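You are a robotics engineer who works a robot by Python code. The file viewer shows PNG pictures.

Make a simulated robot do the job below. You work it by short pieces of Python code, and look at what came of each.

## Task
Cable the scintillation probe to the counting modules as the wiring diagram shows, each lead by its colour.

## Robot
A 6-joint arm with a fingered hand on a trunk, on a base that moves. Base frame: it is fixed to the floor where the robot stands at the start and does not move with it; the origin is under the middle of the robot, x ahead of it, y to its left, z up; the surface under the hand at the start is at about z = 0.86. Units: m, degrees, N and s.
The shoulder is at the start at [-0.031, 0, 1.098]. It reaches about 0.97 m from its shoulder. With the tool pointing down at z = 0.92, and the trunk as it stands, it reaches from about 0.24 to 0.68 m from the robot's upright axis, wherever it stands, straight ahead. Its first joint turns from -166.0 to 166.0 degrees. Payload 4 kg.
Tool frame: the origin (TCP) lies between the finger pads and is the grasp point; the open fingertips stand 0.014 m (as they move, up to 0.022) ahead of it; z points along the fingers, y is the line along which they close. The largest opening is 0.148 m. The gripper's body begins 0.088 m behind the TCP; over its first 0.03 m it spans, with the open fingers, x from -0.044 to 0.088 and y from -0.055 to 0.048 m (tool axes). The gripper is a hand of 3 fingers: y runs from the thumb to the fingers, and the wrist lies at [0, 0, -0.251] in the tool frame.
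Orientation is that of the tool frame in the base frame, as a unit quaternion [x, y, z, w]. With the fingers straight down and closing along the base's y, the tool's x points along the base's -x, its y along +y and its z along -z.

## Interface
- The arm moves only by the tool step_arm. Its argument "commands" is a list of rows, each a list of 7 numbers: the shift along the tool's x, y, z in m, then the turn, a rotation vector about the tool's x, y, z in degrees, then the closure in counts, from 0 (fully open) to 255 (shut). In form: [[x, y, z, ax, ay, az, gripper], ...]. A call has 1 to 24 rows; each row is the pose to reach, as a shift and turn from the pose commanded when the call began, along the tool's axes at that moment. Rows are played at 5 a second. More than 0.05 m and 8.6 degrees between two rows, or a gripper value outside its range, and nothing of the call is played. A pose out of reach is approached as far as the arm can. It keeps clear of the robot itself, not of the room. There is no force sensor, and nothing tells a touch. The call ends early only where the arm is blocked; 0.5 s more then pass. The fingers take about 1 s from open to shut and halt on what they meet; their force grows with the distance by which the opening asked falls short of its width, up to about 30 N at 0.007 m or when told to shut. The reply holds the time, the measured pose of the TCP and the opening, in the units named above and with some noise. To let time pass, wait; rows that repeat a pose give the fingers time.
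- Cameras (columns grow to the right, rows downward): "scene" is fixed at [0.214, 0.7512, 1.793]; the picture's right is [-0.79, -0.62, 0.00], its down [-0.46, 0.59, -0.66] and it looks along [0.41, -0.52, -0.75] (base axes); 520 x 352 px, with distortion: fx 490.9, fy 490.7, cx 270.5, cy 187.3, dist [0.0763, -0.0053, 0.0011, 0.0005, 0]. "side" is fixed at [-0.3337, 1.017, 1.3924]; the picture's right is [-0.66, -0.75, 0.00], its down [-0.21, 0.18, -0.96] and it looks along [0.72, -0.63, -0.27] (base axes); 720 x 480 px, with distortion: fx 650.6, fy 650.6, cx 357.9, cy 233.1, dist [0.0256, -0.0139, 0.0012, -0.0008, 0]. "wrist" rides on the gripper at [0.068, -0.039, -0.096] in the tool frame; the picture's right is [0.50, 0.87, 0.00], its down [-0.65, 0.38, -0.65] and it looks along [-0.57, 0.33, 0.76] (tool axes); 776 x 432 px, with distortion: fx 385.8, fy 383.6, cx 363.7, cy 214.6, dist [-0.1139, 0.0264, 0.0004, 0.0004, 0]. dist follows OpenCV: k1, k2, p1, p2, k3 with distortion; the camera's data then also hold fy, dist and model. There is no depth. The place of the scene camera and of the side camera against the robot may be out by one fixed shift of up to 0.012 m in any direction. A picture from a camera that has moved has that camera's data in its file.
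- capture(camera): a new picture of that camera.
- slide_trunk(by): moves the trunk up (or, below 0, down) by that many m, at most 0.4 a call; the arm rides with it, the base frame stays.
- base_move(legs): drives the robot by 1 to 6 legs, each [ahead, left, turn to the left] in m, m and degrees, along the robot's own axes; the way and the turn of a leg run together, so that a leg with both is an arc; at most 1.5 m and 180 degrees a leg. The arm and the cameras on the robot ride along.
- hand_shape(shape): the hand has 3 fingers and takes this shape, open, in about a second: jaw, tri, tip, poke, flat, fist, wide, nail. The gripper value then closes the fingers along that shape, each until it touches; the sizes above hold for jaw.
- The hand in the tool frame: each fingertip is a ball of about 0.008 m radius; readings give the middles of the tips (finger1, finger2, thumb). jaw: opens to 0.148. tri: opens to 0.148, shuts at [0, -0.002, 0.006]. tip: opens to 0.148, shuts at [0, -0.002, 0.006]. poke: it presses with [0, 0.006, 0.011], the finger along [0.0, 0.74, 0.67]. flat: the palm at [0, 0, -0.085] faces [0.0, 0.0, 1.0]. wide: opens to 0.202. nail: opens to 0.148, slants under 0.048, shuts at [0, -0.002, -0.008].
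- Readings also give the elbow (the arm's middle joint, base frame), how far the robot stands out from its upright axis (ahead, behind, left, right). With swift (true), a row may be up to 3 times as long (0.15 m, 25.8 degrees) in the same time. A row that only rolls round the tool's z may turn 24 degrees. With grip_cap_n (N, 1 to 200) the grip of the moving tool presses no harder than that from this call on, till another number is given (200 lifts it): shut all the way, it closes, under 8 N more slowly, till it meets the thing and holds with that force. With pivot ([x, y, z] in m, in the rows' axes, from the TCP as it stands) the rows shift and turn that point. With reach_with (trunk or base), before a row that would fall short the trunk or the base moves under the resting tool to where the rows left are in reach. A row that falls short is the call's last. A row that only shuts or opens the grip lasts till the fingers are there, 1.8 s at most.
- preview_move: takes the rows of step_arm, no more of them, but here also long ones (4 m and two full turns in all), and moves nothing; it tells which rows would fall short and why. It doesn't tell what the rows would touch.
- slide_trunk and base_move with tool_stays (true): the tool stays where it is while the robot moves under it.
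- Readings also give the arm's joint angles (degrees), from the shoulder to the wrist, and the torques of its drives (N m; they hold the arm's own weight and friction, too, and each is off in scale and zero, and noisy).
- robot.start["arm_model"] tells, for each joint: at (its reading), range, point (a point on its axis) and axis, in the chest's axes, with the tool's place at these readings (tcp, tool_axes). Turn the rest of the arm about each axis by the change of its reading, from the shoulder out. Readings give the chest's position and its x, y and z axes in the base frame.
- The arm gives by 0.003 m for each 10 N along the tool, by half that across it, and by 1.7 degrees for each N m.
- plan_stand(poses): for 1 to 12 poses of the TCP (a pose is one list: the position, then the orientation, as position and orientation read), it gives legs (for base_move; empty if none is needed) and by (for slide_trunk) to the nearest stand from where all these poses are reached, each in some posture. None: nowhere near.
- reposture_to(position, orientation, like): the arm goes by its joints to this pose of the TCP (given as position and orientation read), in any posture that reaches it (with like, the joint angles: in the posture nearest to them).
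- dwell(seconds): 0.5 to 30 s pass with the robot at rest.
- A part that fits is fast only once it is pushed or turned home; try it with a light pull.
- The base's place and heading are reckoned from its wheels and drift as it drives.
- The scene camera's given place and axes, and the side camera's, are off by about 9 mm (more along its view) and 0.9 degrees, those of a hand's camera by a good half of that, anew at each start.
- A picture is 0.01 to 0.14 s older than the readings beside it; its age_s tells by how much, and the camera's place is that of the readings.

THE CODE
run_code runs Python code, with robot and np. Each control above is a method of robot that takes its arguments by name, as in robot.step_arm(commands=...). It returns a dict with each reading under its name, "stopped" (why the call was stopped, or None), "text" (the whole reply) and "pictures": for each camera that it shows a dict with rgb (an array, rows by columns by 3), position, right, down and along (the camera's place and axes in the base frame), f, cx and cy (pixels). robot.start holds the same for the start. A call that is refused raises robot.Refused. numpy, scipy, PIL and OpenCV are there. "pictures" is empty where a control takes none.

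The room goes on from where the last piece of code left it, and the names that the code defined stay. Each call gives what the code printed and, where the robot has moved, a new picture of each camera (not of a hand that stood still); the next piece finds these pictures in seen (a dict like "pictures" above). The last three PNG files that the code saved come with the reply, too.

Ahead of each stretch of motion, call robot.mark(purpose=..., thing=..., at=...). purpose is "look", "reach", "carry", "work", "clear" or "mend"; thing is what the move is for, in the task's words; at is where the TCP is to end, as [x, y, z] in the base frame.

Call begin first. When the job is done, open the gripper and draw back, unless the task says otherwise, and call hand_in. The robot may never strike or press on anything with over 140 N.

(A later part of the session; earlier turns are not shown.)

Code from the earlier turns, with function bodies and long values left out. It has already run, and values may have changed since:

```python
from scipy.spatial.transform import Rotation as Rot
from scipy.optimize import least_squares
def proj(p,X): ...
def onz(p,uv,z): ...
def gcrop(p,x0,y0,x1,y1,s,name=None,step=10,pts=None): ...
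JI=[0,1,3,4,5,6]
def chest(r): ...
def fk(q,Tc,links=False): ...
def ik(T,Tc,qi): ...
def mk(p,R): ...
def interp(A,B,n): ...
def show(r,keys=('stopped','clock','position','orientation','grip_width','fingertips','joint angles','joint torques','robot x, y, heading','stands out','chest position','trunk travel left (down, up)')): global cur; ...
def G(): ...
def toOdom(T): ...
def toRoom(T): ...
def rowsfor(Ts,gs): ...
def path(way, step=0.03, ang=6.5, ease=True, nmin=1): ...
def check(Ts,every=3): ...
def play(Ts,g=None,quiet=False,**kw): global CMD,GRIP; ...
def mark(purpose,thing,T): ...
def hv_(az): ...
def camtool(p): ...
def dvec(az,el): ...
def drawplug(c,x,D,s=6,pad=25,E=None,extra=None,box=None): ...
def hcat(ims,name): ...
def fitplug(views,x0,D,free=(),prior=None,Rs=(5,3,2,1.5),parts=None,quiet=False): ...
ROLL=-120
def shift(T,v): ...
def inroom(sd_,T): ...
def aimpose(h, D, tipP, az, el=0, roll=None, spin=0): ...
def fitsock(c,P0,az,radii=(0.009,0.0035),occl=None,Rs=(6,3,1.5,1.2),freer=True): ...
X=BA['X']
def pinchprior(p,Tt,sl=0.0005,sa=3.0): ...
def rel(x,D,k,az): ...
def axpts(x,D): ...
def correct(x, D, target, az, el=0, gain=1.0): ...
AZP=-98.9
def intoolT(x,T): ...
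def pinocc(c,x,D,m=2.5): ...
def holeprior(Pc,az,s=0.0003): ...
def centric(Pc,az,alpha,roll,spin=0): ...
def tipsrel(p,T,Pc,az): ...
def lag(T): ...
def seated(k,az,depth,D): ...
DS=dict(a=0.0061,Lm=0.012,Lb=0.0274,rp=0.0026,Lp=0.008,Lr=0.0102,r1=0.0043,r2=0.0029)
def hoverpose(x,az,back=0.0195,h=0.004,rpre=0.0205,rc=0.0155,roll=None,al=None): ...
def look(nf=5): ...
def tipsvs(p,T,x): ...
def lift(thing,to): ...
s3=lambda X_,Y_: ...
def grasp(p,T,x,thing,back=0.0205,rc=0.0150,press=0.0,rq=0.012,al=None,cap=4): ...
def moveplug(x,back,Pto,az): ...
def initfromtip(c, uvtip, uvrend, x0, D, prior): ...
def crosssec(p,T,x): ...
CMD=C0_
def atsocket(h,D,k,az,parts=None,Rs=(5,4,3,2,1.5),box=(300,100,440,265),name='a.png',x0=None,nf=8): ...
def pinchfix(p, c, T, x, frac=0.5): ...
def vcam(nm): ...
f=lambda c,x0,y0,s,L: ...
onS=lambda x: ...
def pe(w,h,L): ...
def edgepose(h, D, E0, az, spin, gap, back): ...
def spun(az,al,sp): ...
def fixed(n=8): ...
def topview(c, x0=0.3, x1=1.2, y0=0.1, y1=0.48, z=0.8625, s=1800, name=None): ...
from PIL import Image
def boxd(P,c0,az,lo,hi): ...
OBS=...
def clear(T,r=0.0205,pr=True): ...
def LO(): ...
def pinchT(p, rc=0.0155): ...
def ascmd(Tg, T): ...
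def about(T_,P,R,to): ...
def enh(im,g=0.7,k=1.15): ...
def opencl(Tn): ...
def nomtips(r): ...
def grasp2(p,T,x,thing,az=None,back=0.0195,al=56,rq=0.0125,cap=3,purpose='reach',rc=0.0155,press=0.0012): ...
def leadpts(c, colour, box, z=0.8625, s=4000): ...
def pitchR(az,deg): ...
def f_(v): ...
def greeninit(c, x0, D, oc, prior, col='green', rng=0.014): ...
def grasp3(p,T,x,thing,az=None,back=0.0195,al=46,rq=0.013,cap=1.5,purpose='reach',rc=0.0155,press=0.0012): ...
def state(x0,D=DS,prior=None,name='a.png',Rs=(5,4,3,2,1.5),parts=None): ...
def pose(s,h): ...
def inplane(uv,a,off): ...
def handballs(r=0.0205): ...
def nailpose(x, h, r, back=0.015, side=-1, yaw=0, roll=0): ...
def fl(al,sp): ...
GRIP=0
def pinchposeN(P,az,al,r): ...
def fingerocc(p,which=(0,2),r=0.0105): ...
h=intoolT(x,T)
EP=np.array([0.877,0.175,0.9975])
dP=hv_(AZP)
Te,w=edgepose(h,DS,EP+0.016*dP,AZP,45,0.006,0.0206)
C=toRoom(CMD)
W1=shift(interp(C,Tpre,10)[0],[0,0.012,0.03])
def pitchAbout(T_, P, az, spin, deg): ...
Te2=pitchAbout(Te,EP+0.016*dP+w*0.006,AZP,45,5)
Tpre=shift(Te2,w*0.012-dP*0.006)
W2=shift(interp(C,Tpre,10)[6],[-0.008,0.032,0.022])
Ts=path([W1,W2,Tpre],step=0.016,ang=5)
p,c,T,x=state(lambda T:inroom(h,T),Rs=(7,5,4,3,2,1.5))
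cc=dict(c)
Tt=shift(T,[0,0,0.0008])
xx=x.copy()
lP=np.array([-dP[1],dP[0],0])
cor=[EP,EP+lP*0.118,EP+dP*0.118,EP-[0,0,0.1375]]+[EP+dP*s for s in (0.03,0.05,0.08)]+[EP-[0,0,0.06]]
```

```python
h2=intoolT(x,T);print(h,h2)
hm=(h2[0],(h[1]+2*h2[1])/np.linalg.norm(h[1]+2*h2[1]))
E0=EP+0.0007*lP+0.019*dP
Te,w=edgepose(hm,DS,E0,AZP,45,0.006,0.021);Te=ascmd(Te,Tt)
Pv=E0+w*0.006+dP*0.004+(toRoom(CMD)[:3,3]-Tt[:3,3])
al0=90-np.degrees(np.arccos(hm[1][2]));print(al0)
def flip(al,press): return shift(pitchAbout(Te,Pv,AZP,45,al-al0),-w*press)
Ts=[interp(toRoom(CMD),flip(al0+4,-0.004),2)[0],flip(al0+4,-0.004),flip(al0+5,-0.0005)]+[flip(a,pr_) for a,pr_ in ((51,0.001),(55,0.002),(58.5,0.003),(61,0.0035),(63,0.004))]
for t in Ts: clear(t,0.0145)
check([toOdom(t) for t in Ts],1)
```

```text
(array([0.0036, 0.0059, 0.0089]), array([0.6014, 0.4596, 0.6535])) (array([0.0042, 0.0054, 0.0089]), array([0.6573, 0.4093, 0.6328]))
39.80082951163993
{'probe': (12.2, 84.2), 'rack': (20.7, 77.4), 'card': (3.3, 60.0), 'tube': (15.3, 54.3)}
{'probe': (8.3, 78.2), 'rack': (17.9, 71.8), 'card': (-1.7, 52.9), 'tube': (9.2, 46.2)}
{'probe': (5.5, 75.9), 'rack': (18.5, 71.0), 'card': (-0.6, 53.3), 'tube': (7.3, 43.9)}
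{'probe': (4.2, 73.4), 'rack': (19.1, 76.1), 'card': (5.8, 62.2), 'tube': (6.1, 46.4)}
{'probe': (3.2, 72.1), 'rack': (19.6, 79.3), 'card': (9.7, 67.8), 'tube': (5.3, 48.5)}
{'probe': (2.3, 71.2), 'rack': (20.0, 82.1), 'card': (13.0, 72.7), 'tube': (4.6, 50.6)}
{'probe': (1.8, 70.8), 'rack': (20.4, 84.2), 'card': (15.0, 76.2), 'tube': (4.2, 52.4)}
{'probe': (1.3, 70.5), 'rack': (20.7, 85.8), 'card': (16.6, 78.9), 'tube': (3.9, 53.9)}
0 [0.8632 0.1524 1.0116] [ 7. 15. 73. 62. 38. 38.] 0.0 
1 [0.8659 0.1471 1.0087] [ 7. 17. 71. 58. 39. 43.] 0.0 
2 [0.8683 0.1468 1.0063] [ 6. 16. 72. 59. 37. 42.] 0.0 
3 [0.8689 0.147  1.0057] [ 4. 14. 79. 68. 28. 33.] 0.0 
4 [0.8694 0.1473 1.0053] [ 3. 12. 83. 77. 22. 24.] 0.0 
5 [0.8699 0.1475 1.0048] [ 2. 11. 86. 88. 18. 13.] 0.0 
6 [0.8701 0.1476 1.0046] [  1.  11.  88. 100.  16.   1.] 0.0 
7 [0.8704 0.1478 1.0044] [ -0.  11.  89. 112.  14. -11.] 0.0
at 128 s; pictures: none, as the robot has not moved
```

```python
E0=EP+0.0007*lP+0.0165*dP
Te,w=edgepose(hm,DS,E0,AZP,45,0.006,0.021);Te=ascmd(Te,Tt)
Pv=E0+w*0.006+dP*0.004+(toRoom(CMD)[:3,3]-Tt[:3,3])
Ts=[interp(toRoom(CMD),flip(46,-0.004),2)[0],flip(46,-0.004),flip(47.5,-0.0005)]+[flip(a,pr_) for a,pr_ in ((51,0.001),(55,0.002),(58,0.003),(60.5,0.0035),(62.5,0.004))]
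mark('work','green lead plug',Ts[-1])
r=play([toOdom(t) for t in Ts])
xe=np.r_[E0+w*0.006+dP*0.021,AZP,0]
p,c,T,x=state(xe,Rs=(8,6,4,3,2,1.5))
h3=intoolT(x,T);print(h3,'alpha_rel',90-np.degrees(np.arccos(h3[1][2])))
```

```text
stopped None
clock 130.3
grip_width 0.0103
fingertips [[0.0078, 0.0032, -0.0101], [-0.0102, 0.008, -0.0092], [0.0, -0.0133, -0.0099]]
joint angles [0.1, 10.4, 0.0, 88.8, 109.0, 14.6, -7.3]
joint torques [-2.18, -15.86, 0.93, -3.64, -0.03, -0.04, -0.11]
chest position [0.8354, 0.8991, 0.8682]
TCP room [0.8694 0.1502 1.007 ] err mm(room axes) [-1.4286  0.0079  2.6682] deg [0.0941 0.2949 0.3089]
fit [0.8662 0.1403 1.0018] [-102.31   -2.09] {} n 45 med 0.31 sd [0.08 0.3  0.4 ] [0.14 0.4 ]
pinch along -23.8 lat 2.0 height over contact 136.8 (each [129.1 144.5]) spread 23.6
f1 along -17.9 left -5.3 up 13.2 radial 14.2 ang 112
f2 along -21.9 left -6.8 up -5.0 radial 8.5 ang -144
th along -26.0 left 10.8 up 10.2 radial 14.9 ang 43
T-CMD [0.7284 2.0043 1.9486]
(array([0.0012, 0.0078, 0.0113]), array([0.3531, 0.3337, 0.874 ])) alpha_rel 60.93040782109597
at 130 s; pictures: scene, wrist, side, a.png
```

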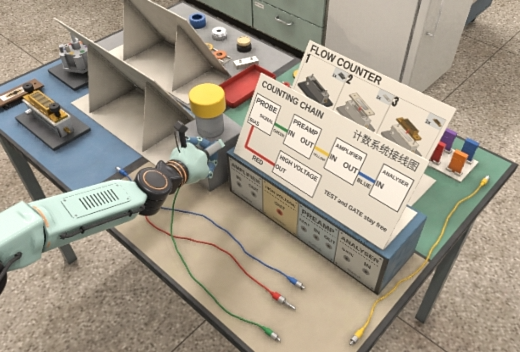

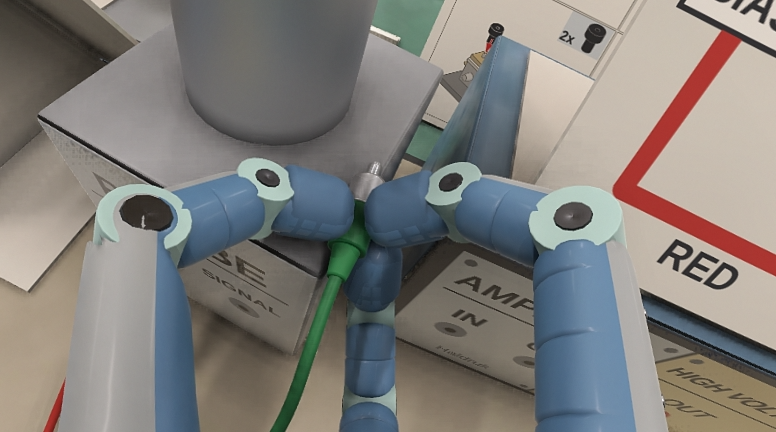

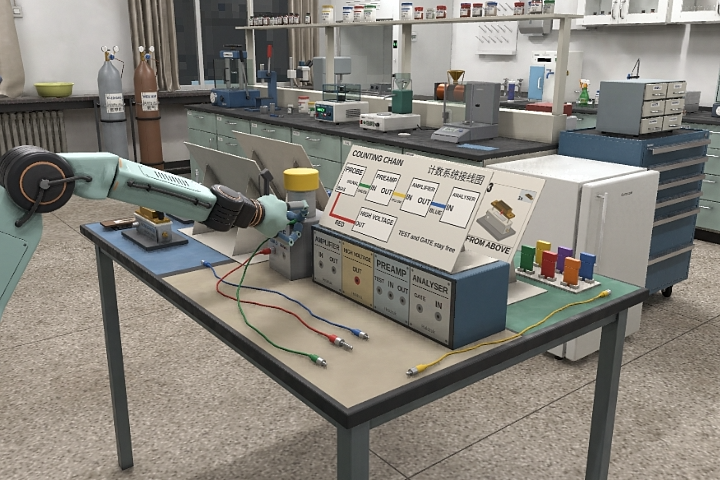

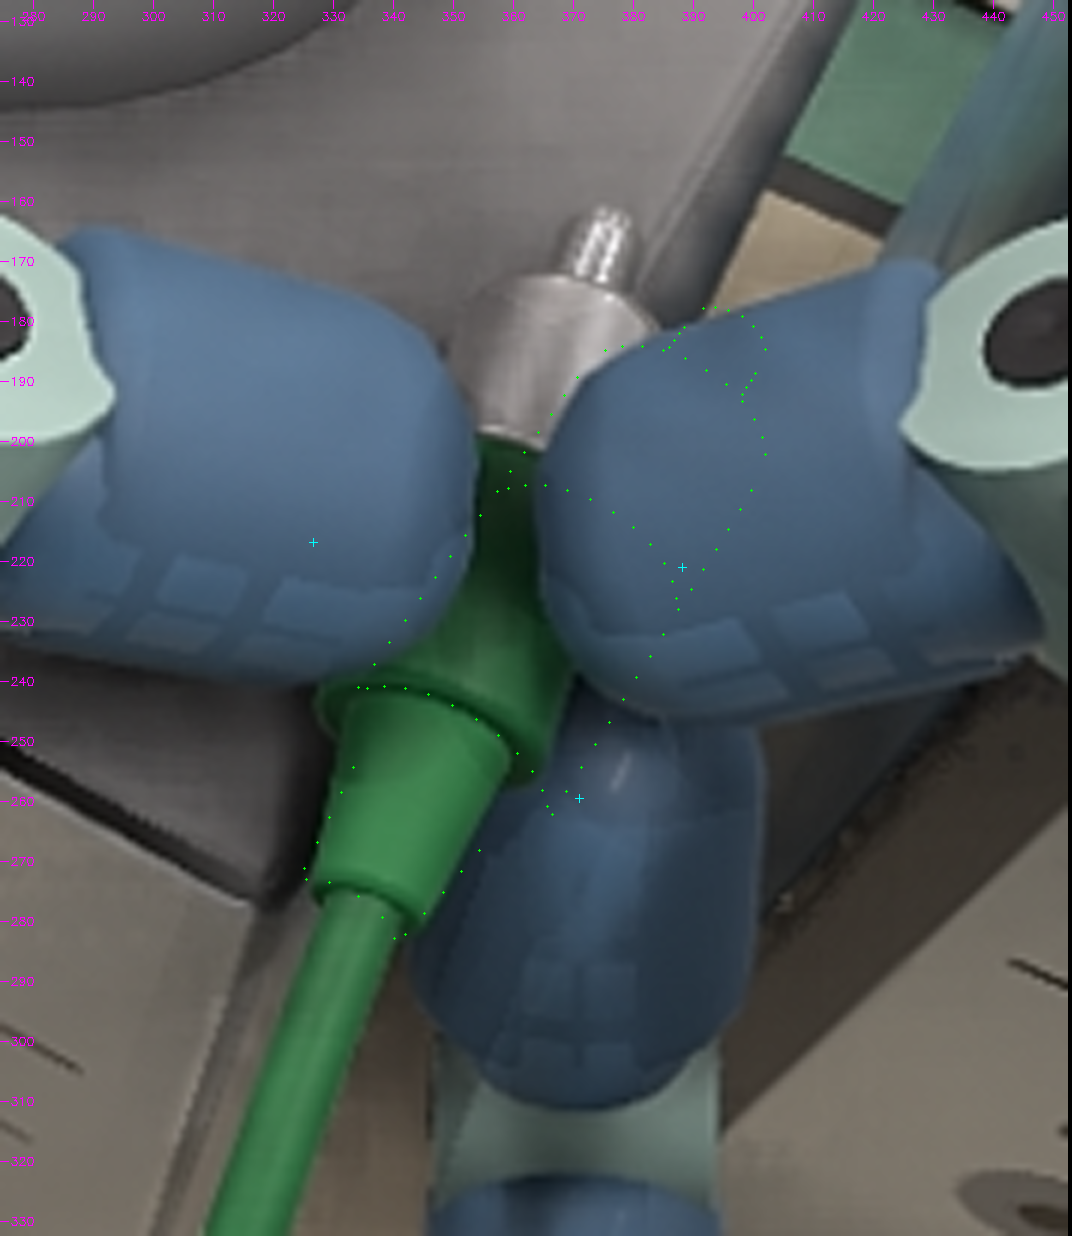

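```python
pr=pinchprior(p,T,sl=0.001,sa=6)[0];oc=fingerocc(p)
x0=initfromtip(c,(375.5,165.5),(335.5,279),x,DS,pr)
x,_,E=fitplug([(c,oc)],x0,DS,prior=pr,Rs=(4,3,2,1.5))
hcat([drawplug(c,x,DS,6,pad=50,extra=proj(camtool(p),p['tips']))],'a.png');crosssec(p,T,x)
def rolled(p,T,x,spin):
    d=dvec(x[3],x[4]);l=np.cross([0,0,1.],d);l/=np.linalg.norm(l);u_=np.cross(d,l);R=Rot.from_rotvec(d*np.radians(spin)).as_matrix();l,u_=R@l,R@u_
    tp=np.array(p['tips'])@T[:3,:3].T+T[:3,3]-x[:3]
    for nm,t in zip(('f1','f2','th'),tp): print(nm,'along %.1f left %.1f up %.1f radial %.1f'%(t@d*1e3,t@l*1e3,t@u_*1e3,np.hypot(t@l,t@u_)*1e3))
rolled(p,T,x,45)
h3=intoolT(x,T);print(h3,'alpha_rel',90-np.degrees(np.arccos(h3[1][2])))
for s in (0,0.02,0.027):
    P=x[:3]-s*dvec(x[3],x[4])-EP;print('axis at',s,'along %.1f left %.1f up %.1f'%(P@dP*1e3,P@lP*1e3,P[2]*1e3))
for uv in ((381,173),(398,145),(411,122)):
    P=onz(c,uv,0.9975)-EP;print(uv,'along %.1f left %.1f'%(P@dP*1e3,P@lP*1e3))
```

```text
fit [0.8732 0.1404 1.0054] [-90.47  -2.15] {} n 59 med 0.16 sd [0.04 0.27 0.32] [0.09 0.35]
f1 along -18.3 left -8.7 up 9.5 radial 12.9 ang 132
f2 along -22.5 left -9.2 up -8.6 radial 12.6 ang -137
th along -23.0 left 8.8 up 6.7 radial 11.1 ang 37
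f1 along -18.3 left 0.6 up 12.9 radial 12.9
f2 along -22.5 left -12.6 up 0.4 radial 12.6
th along -23.0 left 11.0 up -1.5 radial 11.1
(array([0.0029, 0.0001, 0.0116]), array([0.3156, 0.1415, 0.9383])) alpha_rel 69.76634921765341
axis at 0 along 34.7 left 1.6 up 7.9
axis at 0.02 along 15.0 left -1.3 up 8.6
axis at 0.027 along 8.1 left -2.4 up 8.9
(381, 173) along 48.3 left 1.0
(398, 145) along 65.6 left 0.9
(411, 122) along 81.5 left 1.2
at 130 s; pictures: a.png
```

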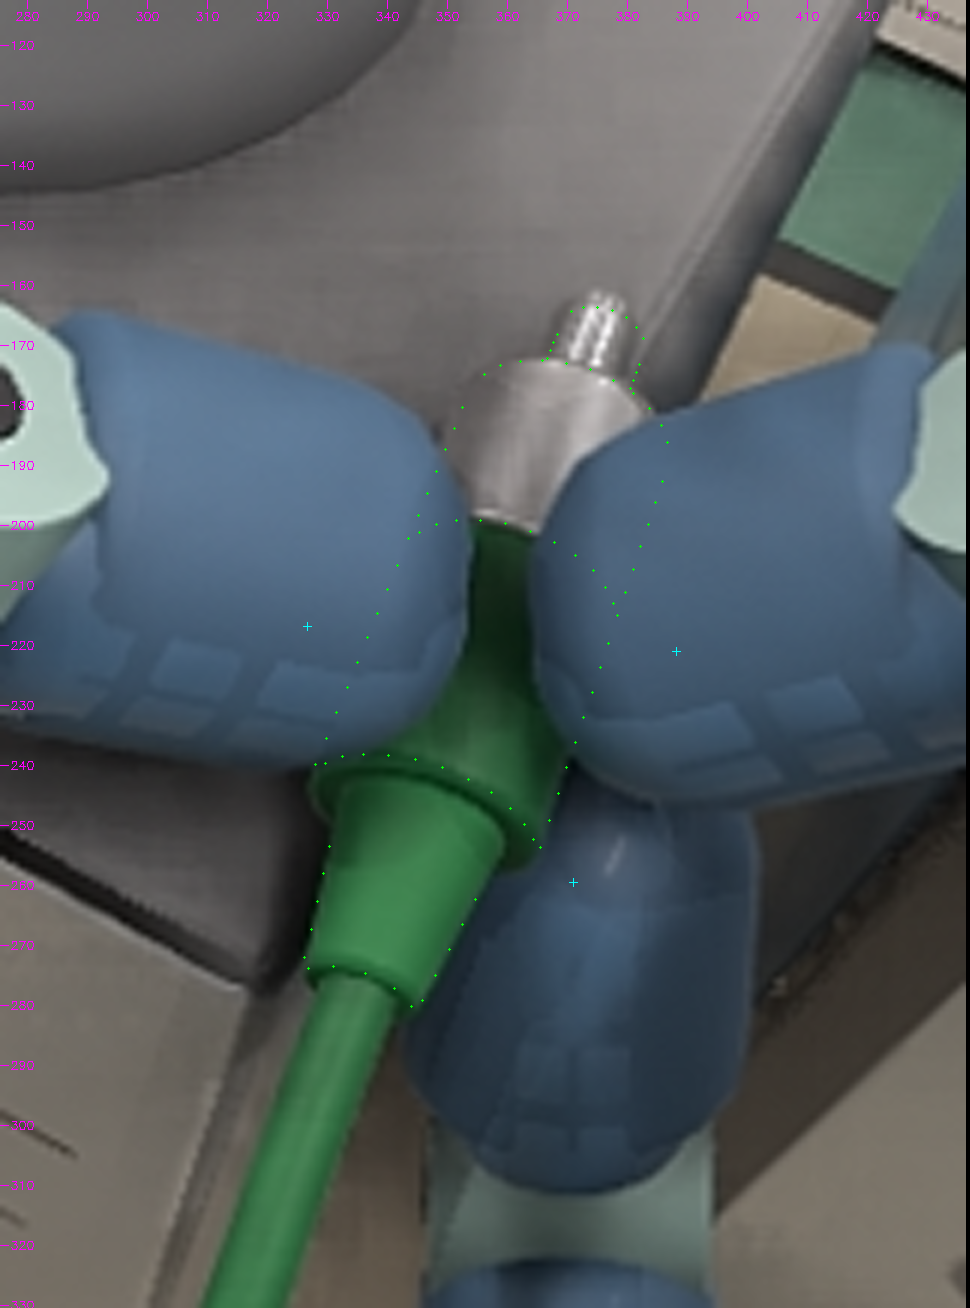

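```python
h3=intoolT(x,T);C=toRoom(CMD)
Ts=[shift(C,w*0.005),shift(C,w*0.011-dP*0.003),shift(C,w*0.015-dP*0.012)]
check([toOdom(t) for t in Ts],1)
mark('carry','green lead plug',Ts[-1])
r=play([toOdom(t) for t in Ts])
p,c,T,x=state(lambda T:inroom(h3,T),Rs=(8,6,4,3,2,1.5));rolled(p,T,x,45)
h4=intoolT(x,T);print(h4,'alpha_rel',90-np.degrees(np.arccos(h4[1][2])))
```

```text
0 [0.8673 0.1507 1.0079] [  0.  10.  89. 107.  15.  -6.] 0.0 
1 [0.8636 0.1544 1.0121] [  1.  10.  89. 105.  15.  -4.] 0.0 
2 [0.8622 0.1637 1.0149] [  1.   8.  91. 106.  16.  -5.] 0.0 
stopped None
clock 131.3
grip_width 0.0102
fingertips [[0.0074, 0.0035, -0.0111], [-0.0113, 0.0079, -0.0078], [0.0002, -0.0129, -0.008]]
joint angles [1.3, 8.1, 0.0, 91.0, 107.0, 15.7, -5.5]
joint torques [-1.34, -19.68, 0.96, -7.02, 0.33, 0.34, -0.05]
chest position [0.8355, 0.8991, 0.8682]
TCP room [0.8612 0.1636 1.0143] err mm(room axes) [-1.0094 -0.0946 -0.6384] deg [0.1341 0.1327 0.358 ]
fit [0.8649 0.1526 1.0118] [-89.72   2.8 ] {} n 60 med 0.18 sd [0.04 0.25 0.3 ] [0.09 0.38]
pinch along -22.3 lat -0.3 height over contact 143.8 (each [135.7 152. ]) spread 23.8
f1 along -19.4 left -9.5 up 12.6 radial 15.8 ang 127
f2 along -23.3 left -9.0 up -6.5 radial 11.1 ang -144
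th along -21.1 left 8.3 up 9.7 radial 12.8 ang 49
T-CMD [ 0.3581  1.5563 -0.6547]
f1 along -19.4 left 2.2 up 15.7 radial 15.8
f2 along -23.3 left -10.9 up 1.7 radial 11.1
th along -21.1 left 12.7 up 1.0 radial 12.8
(array([ 0.0016, -0.    ,  0.013 ]), array([0.391 , 0.1042, 0.9145])) alpha_rel 66.12892972570975
at 131 s; pictures: scene, wrist, side, a.png
```

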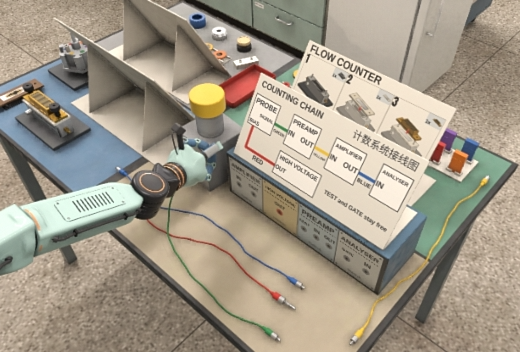

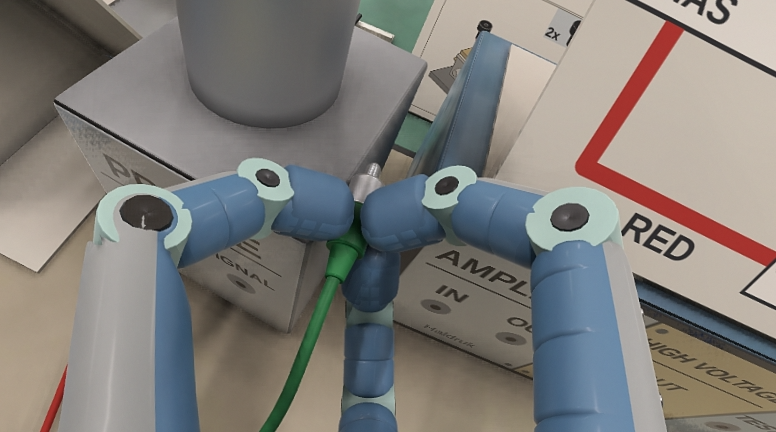

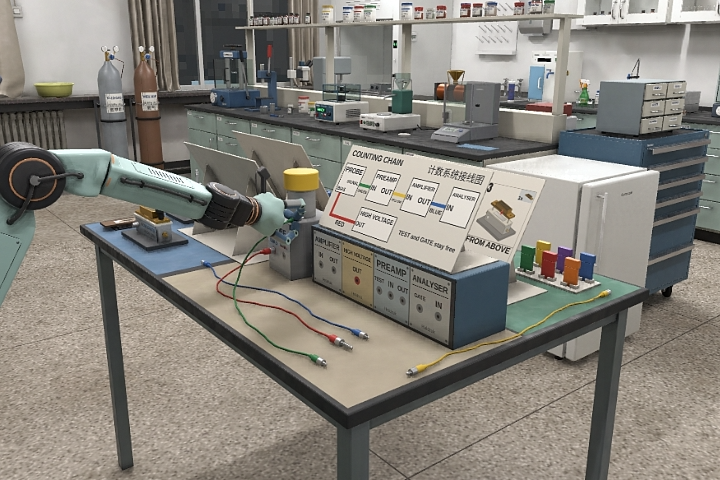

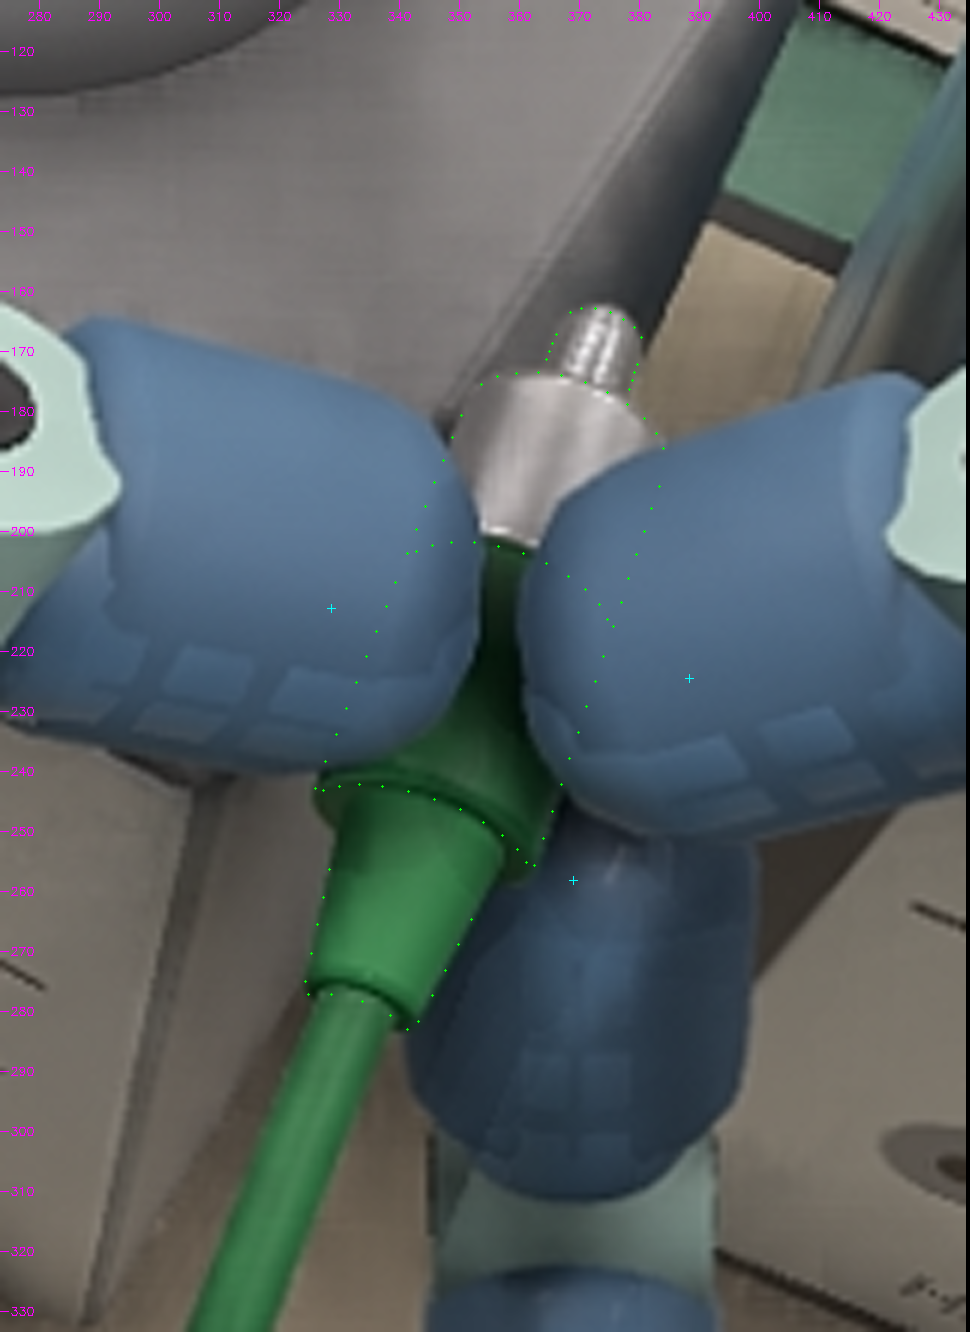

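```python
d_=(h3[1]+h4[1]);hm=(h4[0],d_/np.linalg.norm(d_))
Tc=chest(cur);qn=np.array(cur['joint angles'],float)
for sp in (-20,-10,0,10,20):
    Tp=aimpose(hm,DS,X['sig']-0.010*dP,AZP,spin=sp);Tf=shift(Tp,dP*0.018);print('spin',sp,np.round(Tp[:3,2],3));clear(Tf,0.014)
    for g in ([0,10,0,100,-110,20,170],[0,10,0,100,60,-20,0]):
        q,e=ik(toOdom(Tp),Tc,g);print('   ',np.round(q[JI]),round(e,2))
```

```text
spin -20 [-0.329 -0.887 -0.324]
{'probe': (7.3, 65.9), 'table': (20.9, 41.8), 'redfar': (4.5, 43.8)}
    [ -22.   15.   99. -109.   43.  163.] 0.0
    [-22.  15.  99.  71. -43. -17.] 0.0
spin -10 [-0.27  -0.896 -0.352]
{'probe': (7.3, 65.4), 'redfar': (-1.8, 49.9)}
    [ -21.   13.  100. -110.   37.  173.] 0.0
    [-21.  13. 100.  70. -37.  -7.] 0.0
spin 0 [-0.208 -0.906 -0.369]
{'probe': (7.3, 65.4), 'redfar': (-4.5, 53.8)}
    [ -19.   12.  102. -114.   32.  184.] 0.0
    [-19.  12. 101.  66. -32.   4.] 0.0
spin 10 [-0.144 -0.916 -0.374]
{'probe': (7.3, 65.6), 'redfar': (-4.8, 56.5)}
    [ -17.   10.  103. -120.   27.  199.] 0.0
    [-17.  10. 103.  60. -27.  19.] 0.0
spin 20 [-0.08  -0.926 -0.369]
{'probe': (7.3, 66.5), 'table': (23.4, 46.7), 'redfar': (-3.9, 60.1)}
    [ -15.   10.  104. -130.   24.  218.] 0.0
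    [-15.  10. 104.  50. -24.  38.] 0.0
at 131 s; pictures: none, as the robot has not moved
```

```python
def jpath(qa,qb,Ta,Tb,n):
    # odom poses along a straight line in joint space, trimmed to meet Ta and Tb exactly
    out=[]
    for s in np.arange(1,n+1)/n:
        out.append(fk(qa+(qb-qa)*s,Tc))
    out[-1]=Tb;return out
def jsteps(Ts,q):
    L=[]
    for t in Ts:
        qq=q.copy()
        if len(L)>1: qq=q+(L[-1]-L[-2])
        q,e=ik(t,Tc,qq);L.append(q)
    return np.array(L)
SP=-24
Tp=aimpose(hm,DS,X['sig']-0.010*dP,AZP,spin=SP);clear(shift(Tp,dP*0.018),0.014)
C=toRoom(CMD);Ta=shift(C,-dP*0.055+[0,0,-0.004]);Tb=shift(Tp,-dP*0.012+[-0.004,0,0.008])
qa,_=ik(toOdom(Ta),Tc,qn);qb,_=ik(toOdom(Tb),Tc,[0,10,0,100,60,-20,0]);print(np.round(qa[JI]),np.round(qb[JI]))
Ts=[toOdom(interp(C,Ta,20)[i]) for i in (3,10,16,19)]+jpath(qa,qb,toOdom(Ta),toOdom(Tb),12)+[toOdom(interp(Tb,Tp,3)[1]),toOdom(Tp)]
Q=jsteps(Ts,qn)
for t,q in zip(Ts,Q):
    tr=toRoom(t);xx=inroom(hm,tr);tip=xx[:3]+dvec(xx[3],xx[4])*0.0095
    print(np.round(tr[:3,3],3),np.round(q[JI]),'tip-face',round(float(-(tip-X['sig'])@dP*1e3)),end=' ');clear(tr,0.014)
print(robot.preview_move(commands=rowsfor(Ts,[GRIP]*len(Ts)))['text'])
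```

```text
{'probe': (7.3, 66.2), 'table': (17.8, 39.9), 'redfar': (7.2, 41.7)}
[  0.   0. 103. 121.  17. -20.] [-23.  13. 101.  72. -45. -21.]
[0.864 0.175 1.014] [  1.   6.  94. 110.  16.  -9.] tip-face -25 {'probe': (13.9, 98.4)}
[0.867 0.194 1.013] [  1.   4.  98. 115.  16. -14.] tip-face -6 {}
[0.869 0.21  1.012] [  1.   1. 101. 119.  16. -19.] tip-face 10 {}
[0.871 0.218 1.011] [  0.   0. 103. 121.  17. -20.] tip-face 19 {}
[0.876 0.218 0.985] [ -2.   1. 103. 117.  11. -21.] tip-face 20 {}
[0.879 0.219 0.962] [ -4.   2. 103. 113.   6. -21.] tip-face 22 {}
[0.881 0.221 0.943] [ -6.   3. 103. 109.   1. -21.] tip-face 24 {}
[0.882 0.222 0.927] [ -8.   5. 102. 105.  -4. -21.] tip-face 25 {}
[0.883 0.223 0.914] [-10.   6. 102. 101.  -9. -21.] tip-face 26 {}
[0.884 0.223 0.906] [-12.   7. 102.  96. -14. -21.] tip-face 26 {}
[0.885 0.222 0.901] [-13.   8. 102.  92. -19. -21.] tip-face 26 {'table': (24.8, 50.4)}
[0.887 0.221 0.899] [-15.   9. 102.  88. -24. -21.] tip-face 25 {'table': (22.1, 46.1)}
[0.89  0.22  0.901] [-17.  10. 101.  84. -30. -21.] tip-face 23 {'table': (20.5, 43.6)}
[0.895 0.217 0.906] [-19.  11. 101.  80. -35. -21.] tip-face 22 {'table': (20.1, 43.4)}
[0.903 0.215 0.914] [-21.  12. 101.  76. -40. -21.] tip-face 20 {'table': (21.6, 45.1)}
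[0.913 0.213 0.925] [-23.  13. 101.  72. -45. -21.] tip-face 20 {'redfar': (20.0, 65.5)}
[0.914 0.205 0.92 ] [-23.  15.  99.  71. -45. -21.] tip-face 12 {'table': (20.4, 42.6), 'redfar': (15.0, 58.1)}
[0.915 0.201 0.917] [-23.  15.  99.  71. -45. -21.] tip-face 8 {'table': (17.8, 39.9), 'redfar': (13.3, 54.6)}
every row is in reach
fingertips at the last pose, as now bent (base frame): [[0.883, 0.169, 0.927], [0.867, 0.176, 0.92], [0.887, 0.17, 0.91]]
at 131 s; pictures: scene, wrist, side
```

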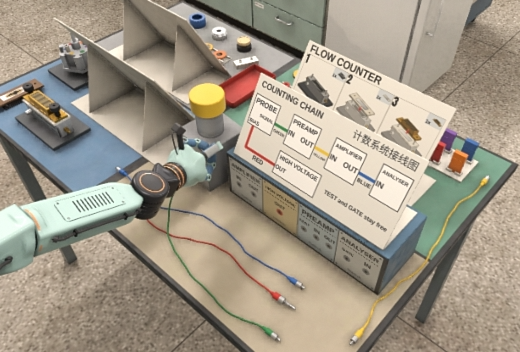

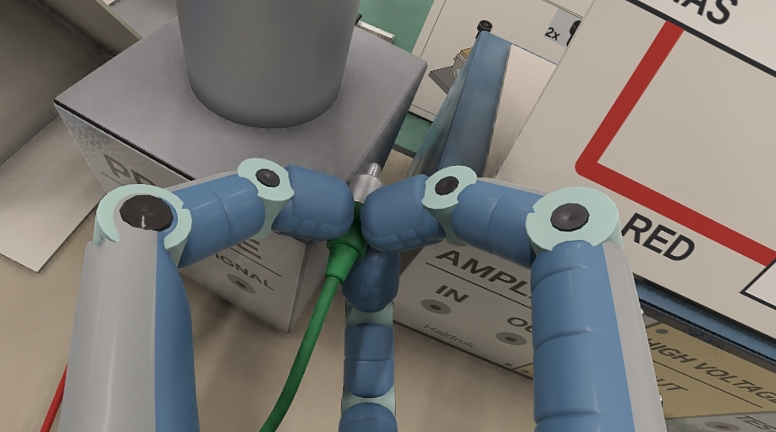

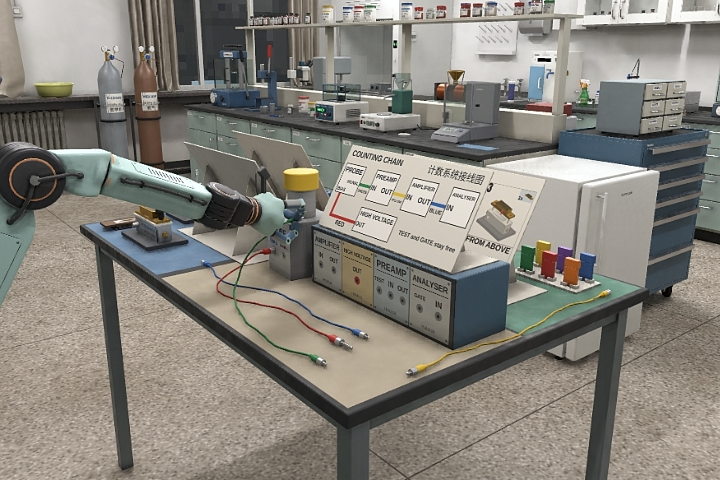

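```python
def wrist_path(pts,qa,qb,n,s0=0.0,s1=1.0):
    # TCP along a spline through pts (room), the wrist's joints turning evenly from qa to qb between s0 and s1
    from scipy.interpolate import PchipInterpolator
    pts=np.array(pts);L=np.r_[0,np.cumsum(np.linalg.norm(np.diff(pts,axis=0),axis=1))];sp=PchipInterpolator(L/L[-1],pts)
    wv=np.ones(n);wv[0]=wv[-1]=0.45;S=np.cumsum(wv)/wv.sum();q=qa.copy();out=[];Gi=np.linalg.inv(G());Q=[]
    for s in S:
        t=np.clip((s-s0)/(s1-s0),0,1);q[4:]=qa[4:]+(qb[4:]-qa[4:])*t;P=Gi[:3,:3]@sp(s)+Gi[:3,3]
        def f(v):
            qq=q.copy();qq[[0,1,3]]=v;return (fk(qq,Tc)[:3,3]-P)*1000
        q[[0,1,3]]=least_squares(f,q[[0,1,3]]).x;out.append(fk(q,Tc));Q.append(q.copy())
    return out,np.array(Q)
def rowok(Ts):
    P=[CMD]+list(Ts);a=[np.degrees(Rot.from_matrix(A[:3,:3].T@B[:3,:3]).magnitude()) for A,B in zip(P[:-1],P[1:])];d=[np.linalg.norm(A[:3,3]-B[:3,3]) for A,B in zip(P[:-1],P[1:])]
    print('max turn %.1f max step %.3f rows %d'%(max(a),max(d),len(Ts)))
qa,_=ik(CMD,Tc,qn);qb,_=ik(toOdom(Tp),Tc,[0,10,0,100,60,-20,0])
Ts,Q=wrist_path([C[:3,3],[0.869,0.203,1.008],[0.885,0.222,0.965],[0.909,0.216,0.924],Tp[:3,3]],qa,qb,16,0.08,0.93);Ts[-1]=toOdom(Tp);rowok(Ts)
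ok=True
for t,q in zip(Ts,Q):
    tr=toRoom(t);xx=inroom(hm,tr);tip=xx[:3]+dvec(xx[3],xx[4])*0.0095;dt=boxd(np.array([tip,xx[:3]]),*OBS['probe'])*1e3
    print(np.round(tr[:3,3],3),np.round(q[JI]),'tip/shoulder',np.round(dt),end=' ');o=clear(tr,0.014);ok&=min(min(v) for v in o.values())>4 and dt[0]>6 and dt[1]>9
print(ok)
if ok:
    mark('carry','green lead plug',Tp);r=play(Ts)
    p,c,T,x=state(lambda T:inroom(hm,T),Rs=(6,4,3,2,1.5));rolled(p,T,x,SP)
```

```text
max turn 5.7 max step 0.012 rows 16
[0.863 0.169 1.015] [  1.   7.  92. 106.  16.  -5.] tip/shoulder [16. 17.] {'probe': (13.4, 93.6)}
[0.864 0.181 1.014] [  1.   5.  94. 106.  14.  -5.] tip/shoulder [16. 16.] {'probe': (17.9, 105.3)}
[0.866 0.192 1.012] [ -1.   4.  96. 103.  10.  -7.] tip/shoulder [14. 15.] {'probe': (23.7, 115.1)}
[0.868 0.2   1.009] [ -3.   2.  97. 100.   5.  -8.] tip/shoulder [12. 17.] {}
[0.87  0.206 1.006] [-5.  2. 98. 97.  0. -9.] tip/shoulder [12. 20.] {}
[0.873 0.212 0.998] [ -7.   1.  99.  95.  -5. -10.] tip/shoulder [15. 25.] {}
[0.877 0.217 0.988] [ -9.   2. 100.  92.  -9. -12.] tip/shoulder [20. 29.] {}
[0.88  0.22  0.977] [-12.   2. 101.  89. -14. -13.] tip/shoulder [24. 33.] {}
[0.884 0.222 0.967] [-14.   3. 101.  86. -19. -14.] tip/shoulder [26. 35.] {}
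[0.889 0.222 0.957] [-16.   4. 102.  84. -24. -15.] tip/shoulder [26. 36.] {}
[0.894 0.221 0.947] [-18.   6. 102.  81. -28. -17.] tip/shoulder [26. 36.] {}
[0.9   0.22  0.938] [-20.   8. 102.  78. -33. -18.] tip/shoulder [26. 35.] {}
[0.905 0.218 0.929] [-21.  10. 102.  75. -38. -19.] tip/shoulder [25. 34.] {}
[0.91  0.215 0.923] [-23.  12. 101.  72. -43. -20.] tip/shoulder [23. 32.] {'redfar': (23.3, 66.1)}
[0.913 0.206 0.919] [-23.  14. 100.  71. -45. -21.] tip/shoulder [15. 24.] {'table': (19.3, 41.6), 'redfar': (16.5, 58.0)}
[0.915 0.201 0.917] [-23.  15.  99.  71. -45. -21.] tip/shoulder [10. 19.] {'table': (17.8, 39.9), 'redfar': (13.3, 54.6)}
True
stopped None
clock 134.7
grip_width 0.0091
fingertips [[0.0074, 0.0035, -0.0111], [-0.0109, 0.0094, -0.0074], [0.0002, -0.0129, -0.008]]
joint angles [-23.0, 15.3, 0.0, 98.2, 72.1, -44.5, -21.6]
joint torques [-2.18, -21.29, 1.08, -5.91, -0.53, -0.44, 0.0]
chest position [0.8355, 0.8988, 0.8682]
TCP room [0.9141 0.2001 0.9189] err mm(room axes) [-0.8244 -1.3245  1.8383] deg [ 0.2806 -0.1139 -0.0303]
fit [0.9116 0.1884 0.9125] [-99.34  -2.86] {} n 46 med 0.22 sd [0.39 0.24 0.14] [0.37 0.16]
pinch along -21.7 lat 1.3 height over contact 46.3 (each [51.9 40.8]) spread 24.9
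f1 along -20.4 left 8.5 up 13.4 radial 15.8 ang 58
f2 along -22.3 left -9.9 up 6.8 radial 12.0 ang 145
th along -21.2 left 12.4 up -4.4 radial 13.1 ang -19
T-CMD [ 1.3852 -1.241  -0.3611]
f1 along -20.4 left 2.3 up 15.7 radial 15.8
f2 along -22.3 left -11.8 up 2.2 radial 12.0
th along -21.2 left 13.1 up 1.1 radial 13.1
at 135 s; pictures: scene, wrist, side, a.png
```

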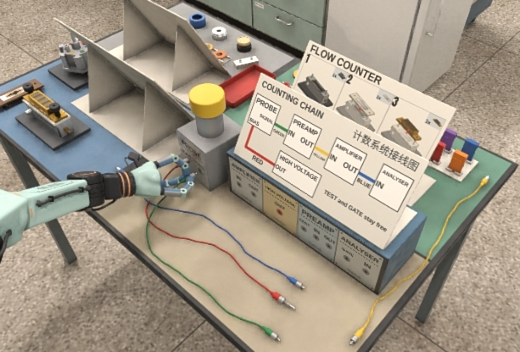

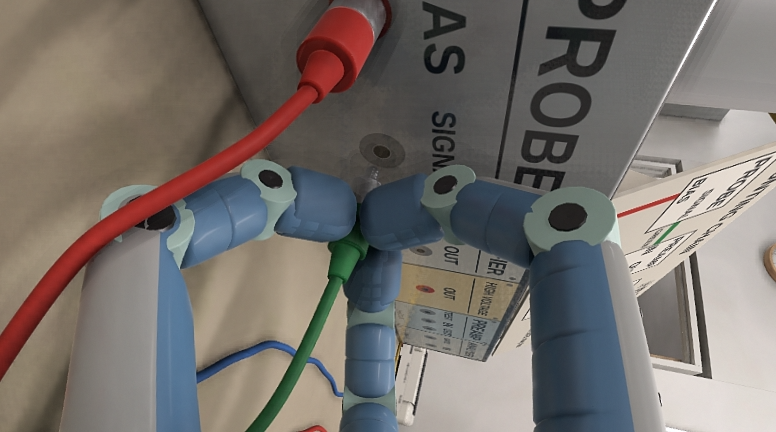

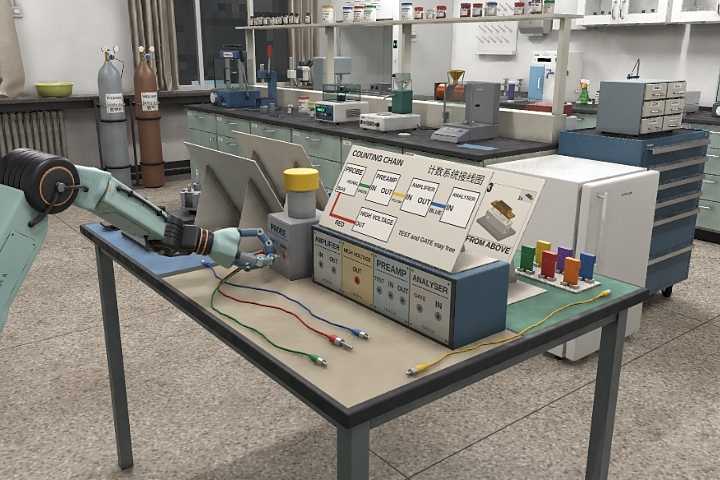

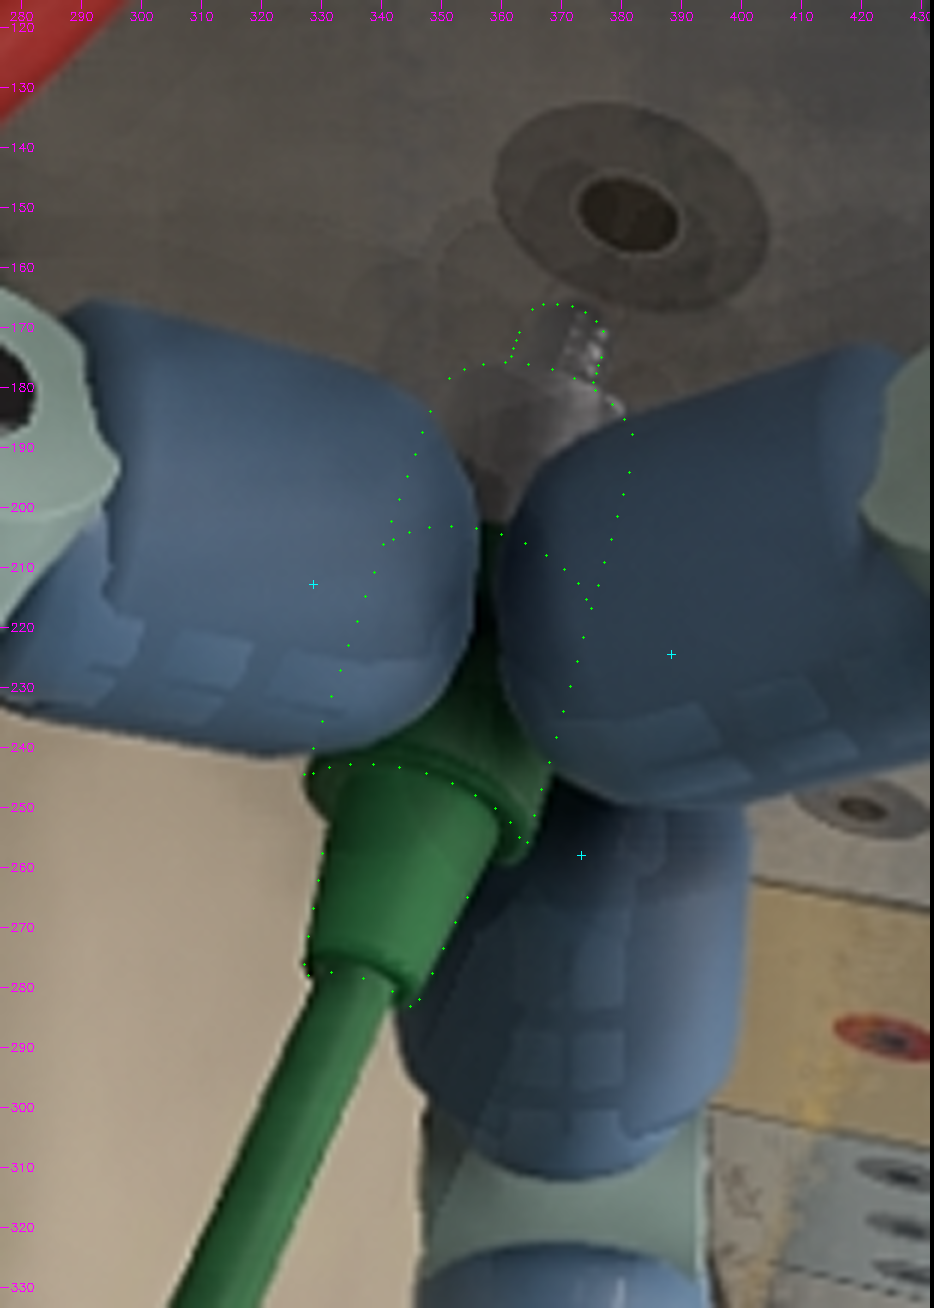

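```python
p,c,T=look(14);oc=fingerocc(p)
ce=dict(c);ce['rgb']=enh(c['rgb'],0.6,1.2)
x,_,E=fitplug([(c,oc)],x,DS,prior=pinchprior(p,T,sl=0.001,sa=8)[0],Rs=(3,2,1.5))
po=pinocc(c,x,DS);Pc,uv,xx,m=fitsock(c,X['sig'],AZP,radii=(0.009,0.0031),occl=lambda q:po(q)|oc(q));print('socket',uv,xx*1000,m);rel(x,DS,Pc,AZP)
hcat([drawplug(ce,x,DS,9,box=(320,120,420,230),extra=[uv])],'a.png')
CS,CC=fixed(30)
tip=x[:3]+dvec(x[3],x[4])*0.008
ims=[]
for cam in (CS,CC):
    u0,v0=proj(cam,X['sig'])[0];ims.append(enh(gcrop(cam,u0-20,v0-14,u0+12,v0+14,22,step=5,pts=proj(cam,[X['sig'],tip,x[:3],x[:3]-0.012*dvec(x[3],x[4])])),0.8,1.15))
hcat(ims,'b.png')
```

```text
fit [0.9117 0.1884 0.9126] [-99.27  -2.81] {} n 47 med 0.22 sd [0.41 0.26 0.15] [0.38 0.17]
socket [381.3745 151.2503] [1.4783 0.0884 8.9617 3.1632] 0.12173815229487112
tip rel socket mm: depth -9.28 lateral(left+) -1.24 up -1.77 | yaw -0.37 pitch -2.81
at 135 s; pictures: a.png, b.png
```

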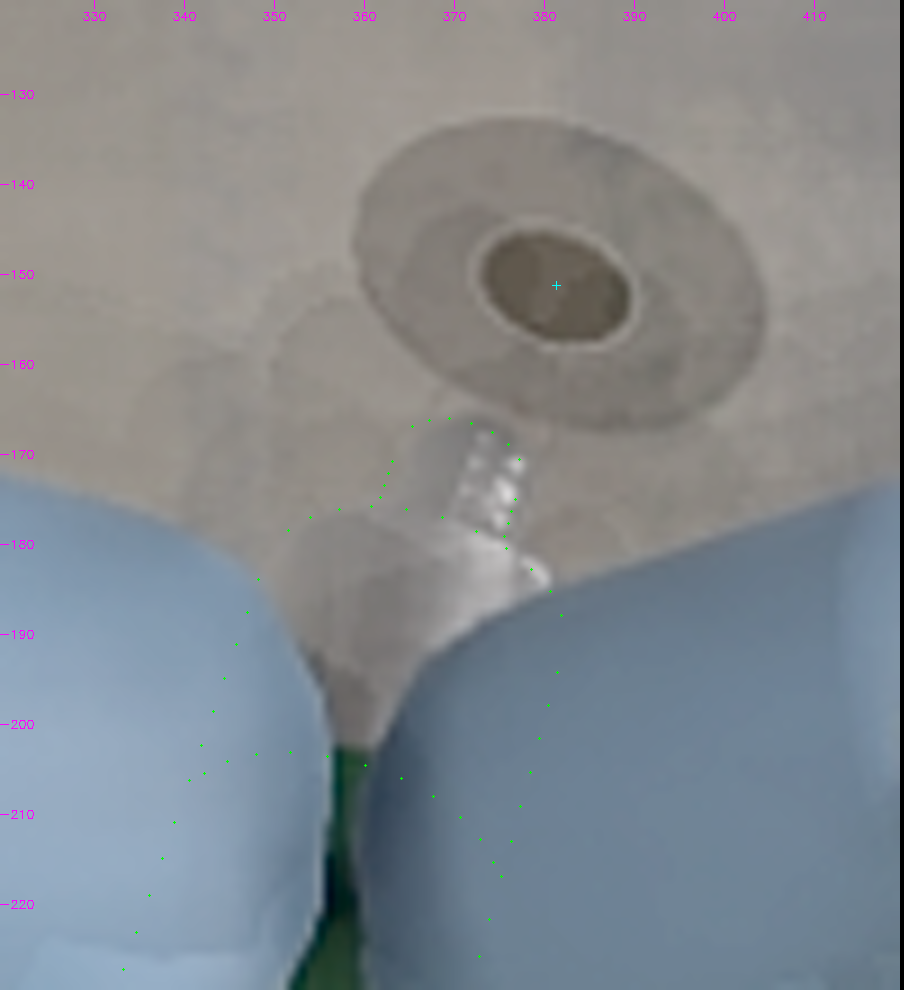

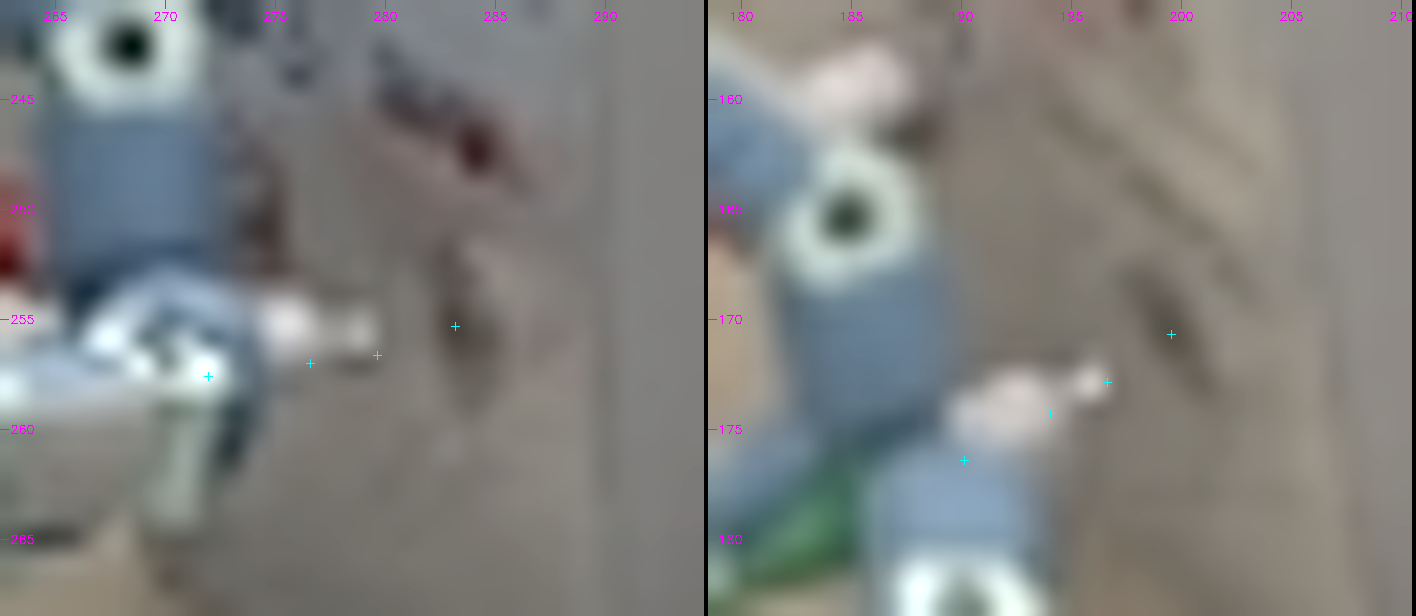

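```python
x[2]+=0.0003;hs=intoolT(x,T)
Tg=correct(x,DS,Pc-0.0028*dP,AZP,0);clear(Tg,0.014)
mark('carry','green lead plug',Tg)
r=play([toOdom(interp(toRoom(CMD),Tg,3)[1]),toOdom(Tg)])
def atsock(hs,D,k,az,Rs=(4,3,2,1.5),parts=None,box=(320,120,420,230),prior=None):
    p,c,T=look(2);p,c,T=look(12);oc=fingerocc(p);ce=dict(c);ce['rgb']=enh(c['rgb'],0.6,1.2)
    x,_,E=fitplug([(c,oc)],inroom(hs,T),D,prior=prior or pinchprior(p,T,sl=0.001,sa=8)[0],Rs=Rs,parts=parts);crosssec(p,T,x)
    po=pinocc(c,x,D);Pc,uv,xx,m=fitsock(c,X[k],az,radii=(0.009,0.0035 if D['Lp']>0.02 else 0.0031),occl=lambda q:po(q)|oc(q));print('socket',uv,xx*1000,m);rel(x,D,Pc,az)
    hcat([drawplug(ce,x,D,6,box=(300,120,430,300),extra=[uv]),gcrop(ce,*box,9)],'a.png');print('T-CMD',(T[:3,3]-toRoom(CMD)[:3,3])*1000)
    return p,c,T,x,Pc
p,c,T,x,Pc=atsock(hs,DS,'sig',AZP)
```

```text
{'probe': (20.2, 80.3), 'table': (15.8, 35.6), 'redfar': (10.1, 50.6)}
stopped None
clock 135.6
grip_width 0.0078
fingertips [[0.0066, 0.0031, -0.0099], [-0.0109, 0.0094, -0.0074], [0.0002, -0.0129, -0.008]]
joint angles [-22.6, 16.6, 0.0, 98.4, 66.2, -46.1, -15.8]
joint torques [-2.46, -21.52, 1.04, -5.93, -0.49, -0.65, 0.02]
chest position [0.8354, 0.8989, 0.8682]
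TCP room [0.9143 0.193  0.9177] err mm(room axes) [-0.6748 -2.0527  0.2185] deg [-0.204   0.1956  0.3328]
fit [0.9107 0.1804 0.9138] [-98.34   1.02] {} n 53 med 0.13 sd [0.39 0.26 0.13] [0.37 0.16]
f1 along -19.8 left 7.6 up 12.5 radial 14.7 ang 59
f2 along -22.8 left -10.1 up 7.1 radial 12.3 ang 145
th along -21.6 left 12.2 up -4.1 radial 12.9 ang -18
socket [374.0554 166.746 ] [0.6831 0.9431 8.9816 3.0654] 0.13438253674627143
tip rel socket mm: depth -1.29 lateral(left+) -0.02 up -0.93 | yaw 0.56 pitch 1.02
T-CMD [-0.0052 -2.0173 -0.263 ]
at 136 s; pictures: scene, wrist, side, a.png
```

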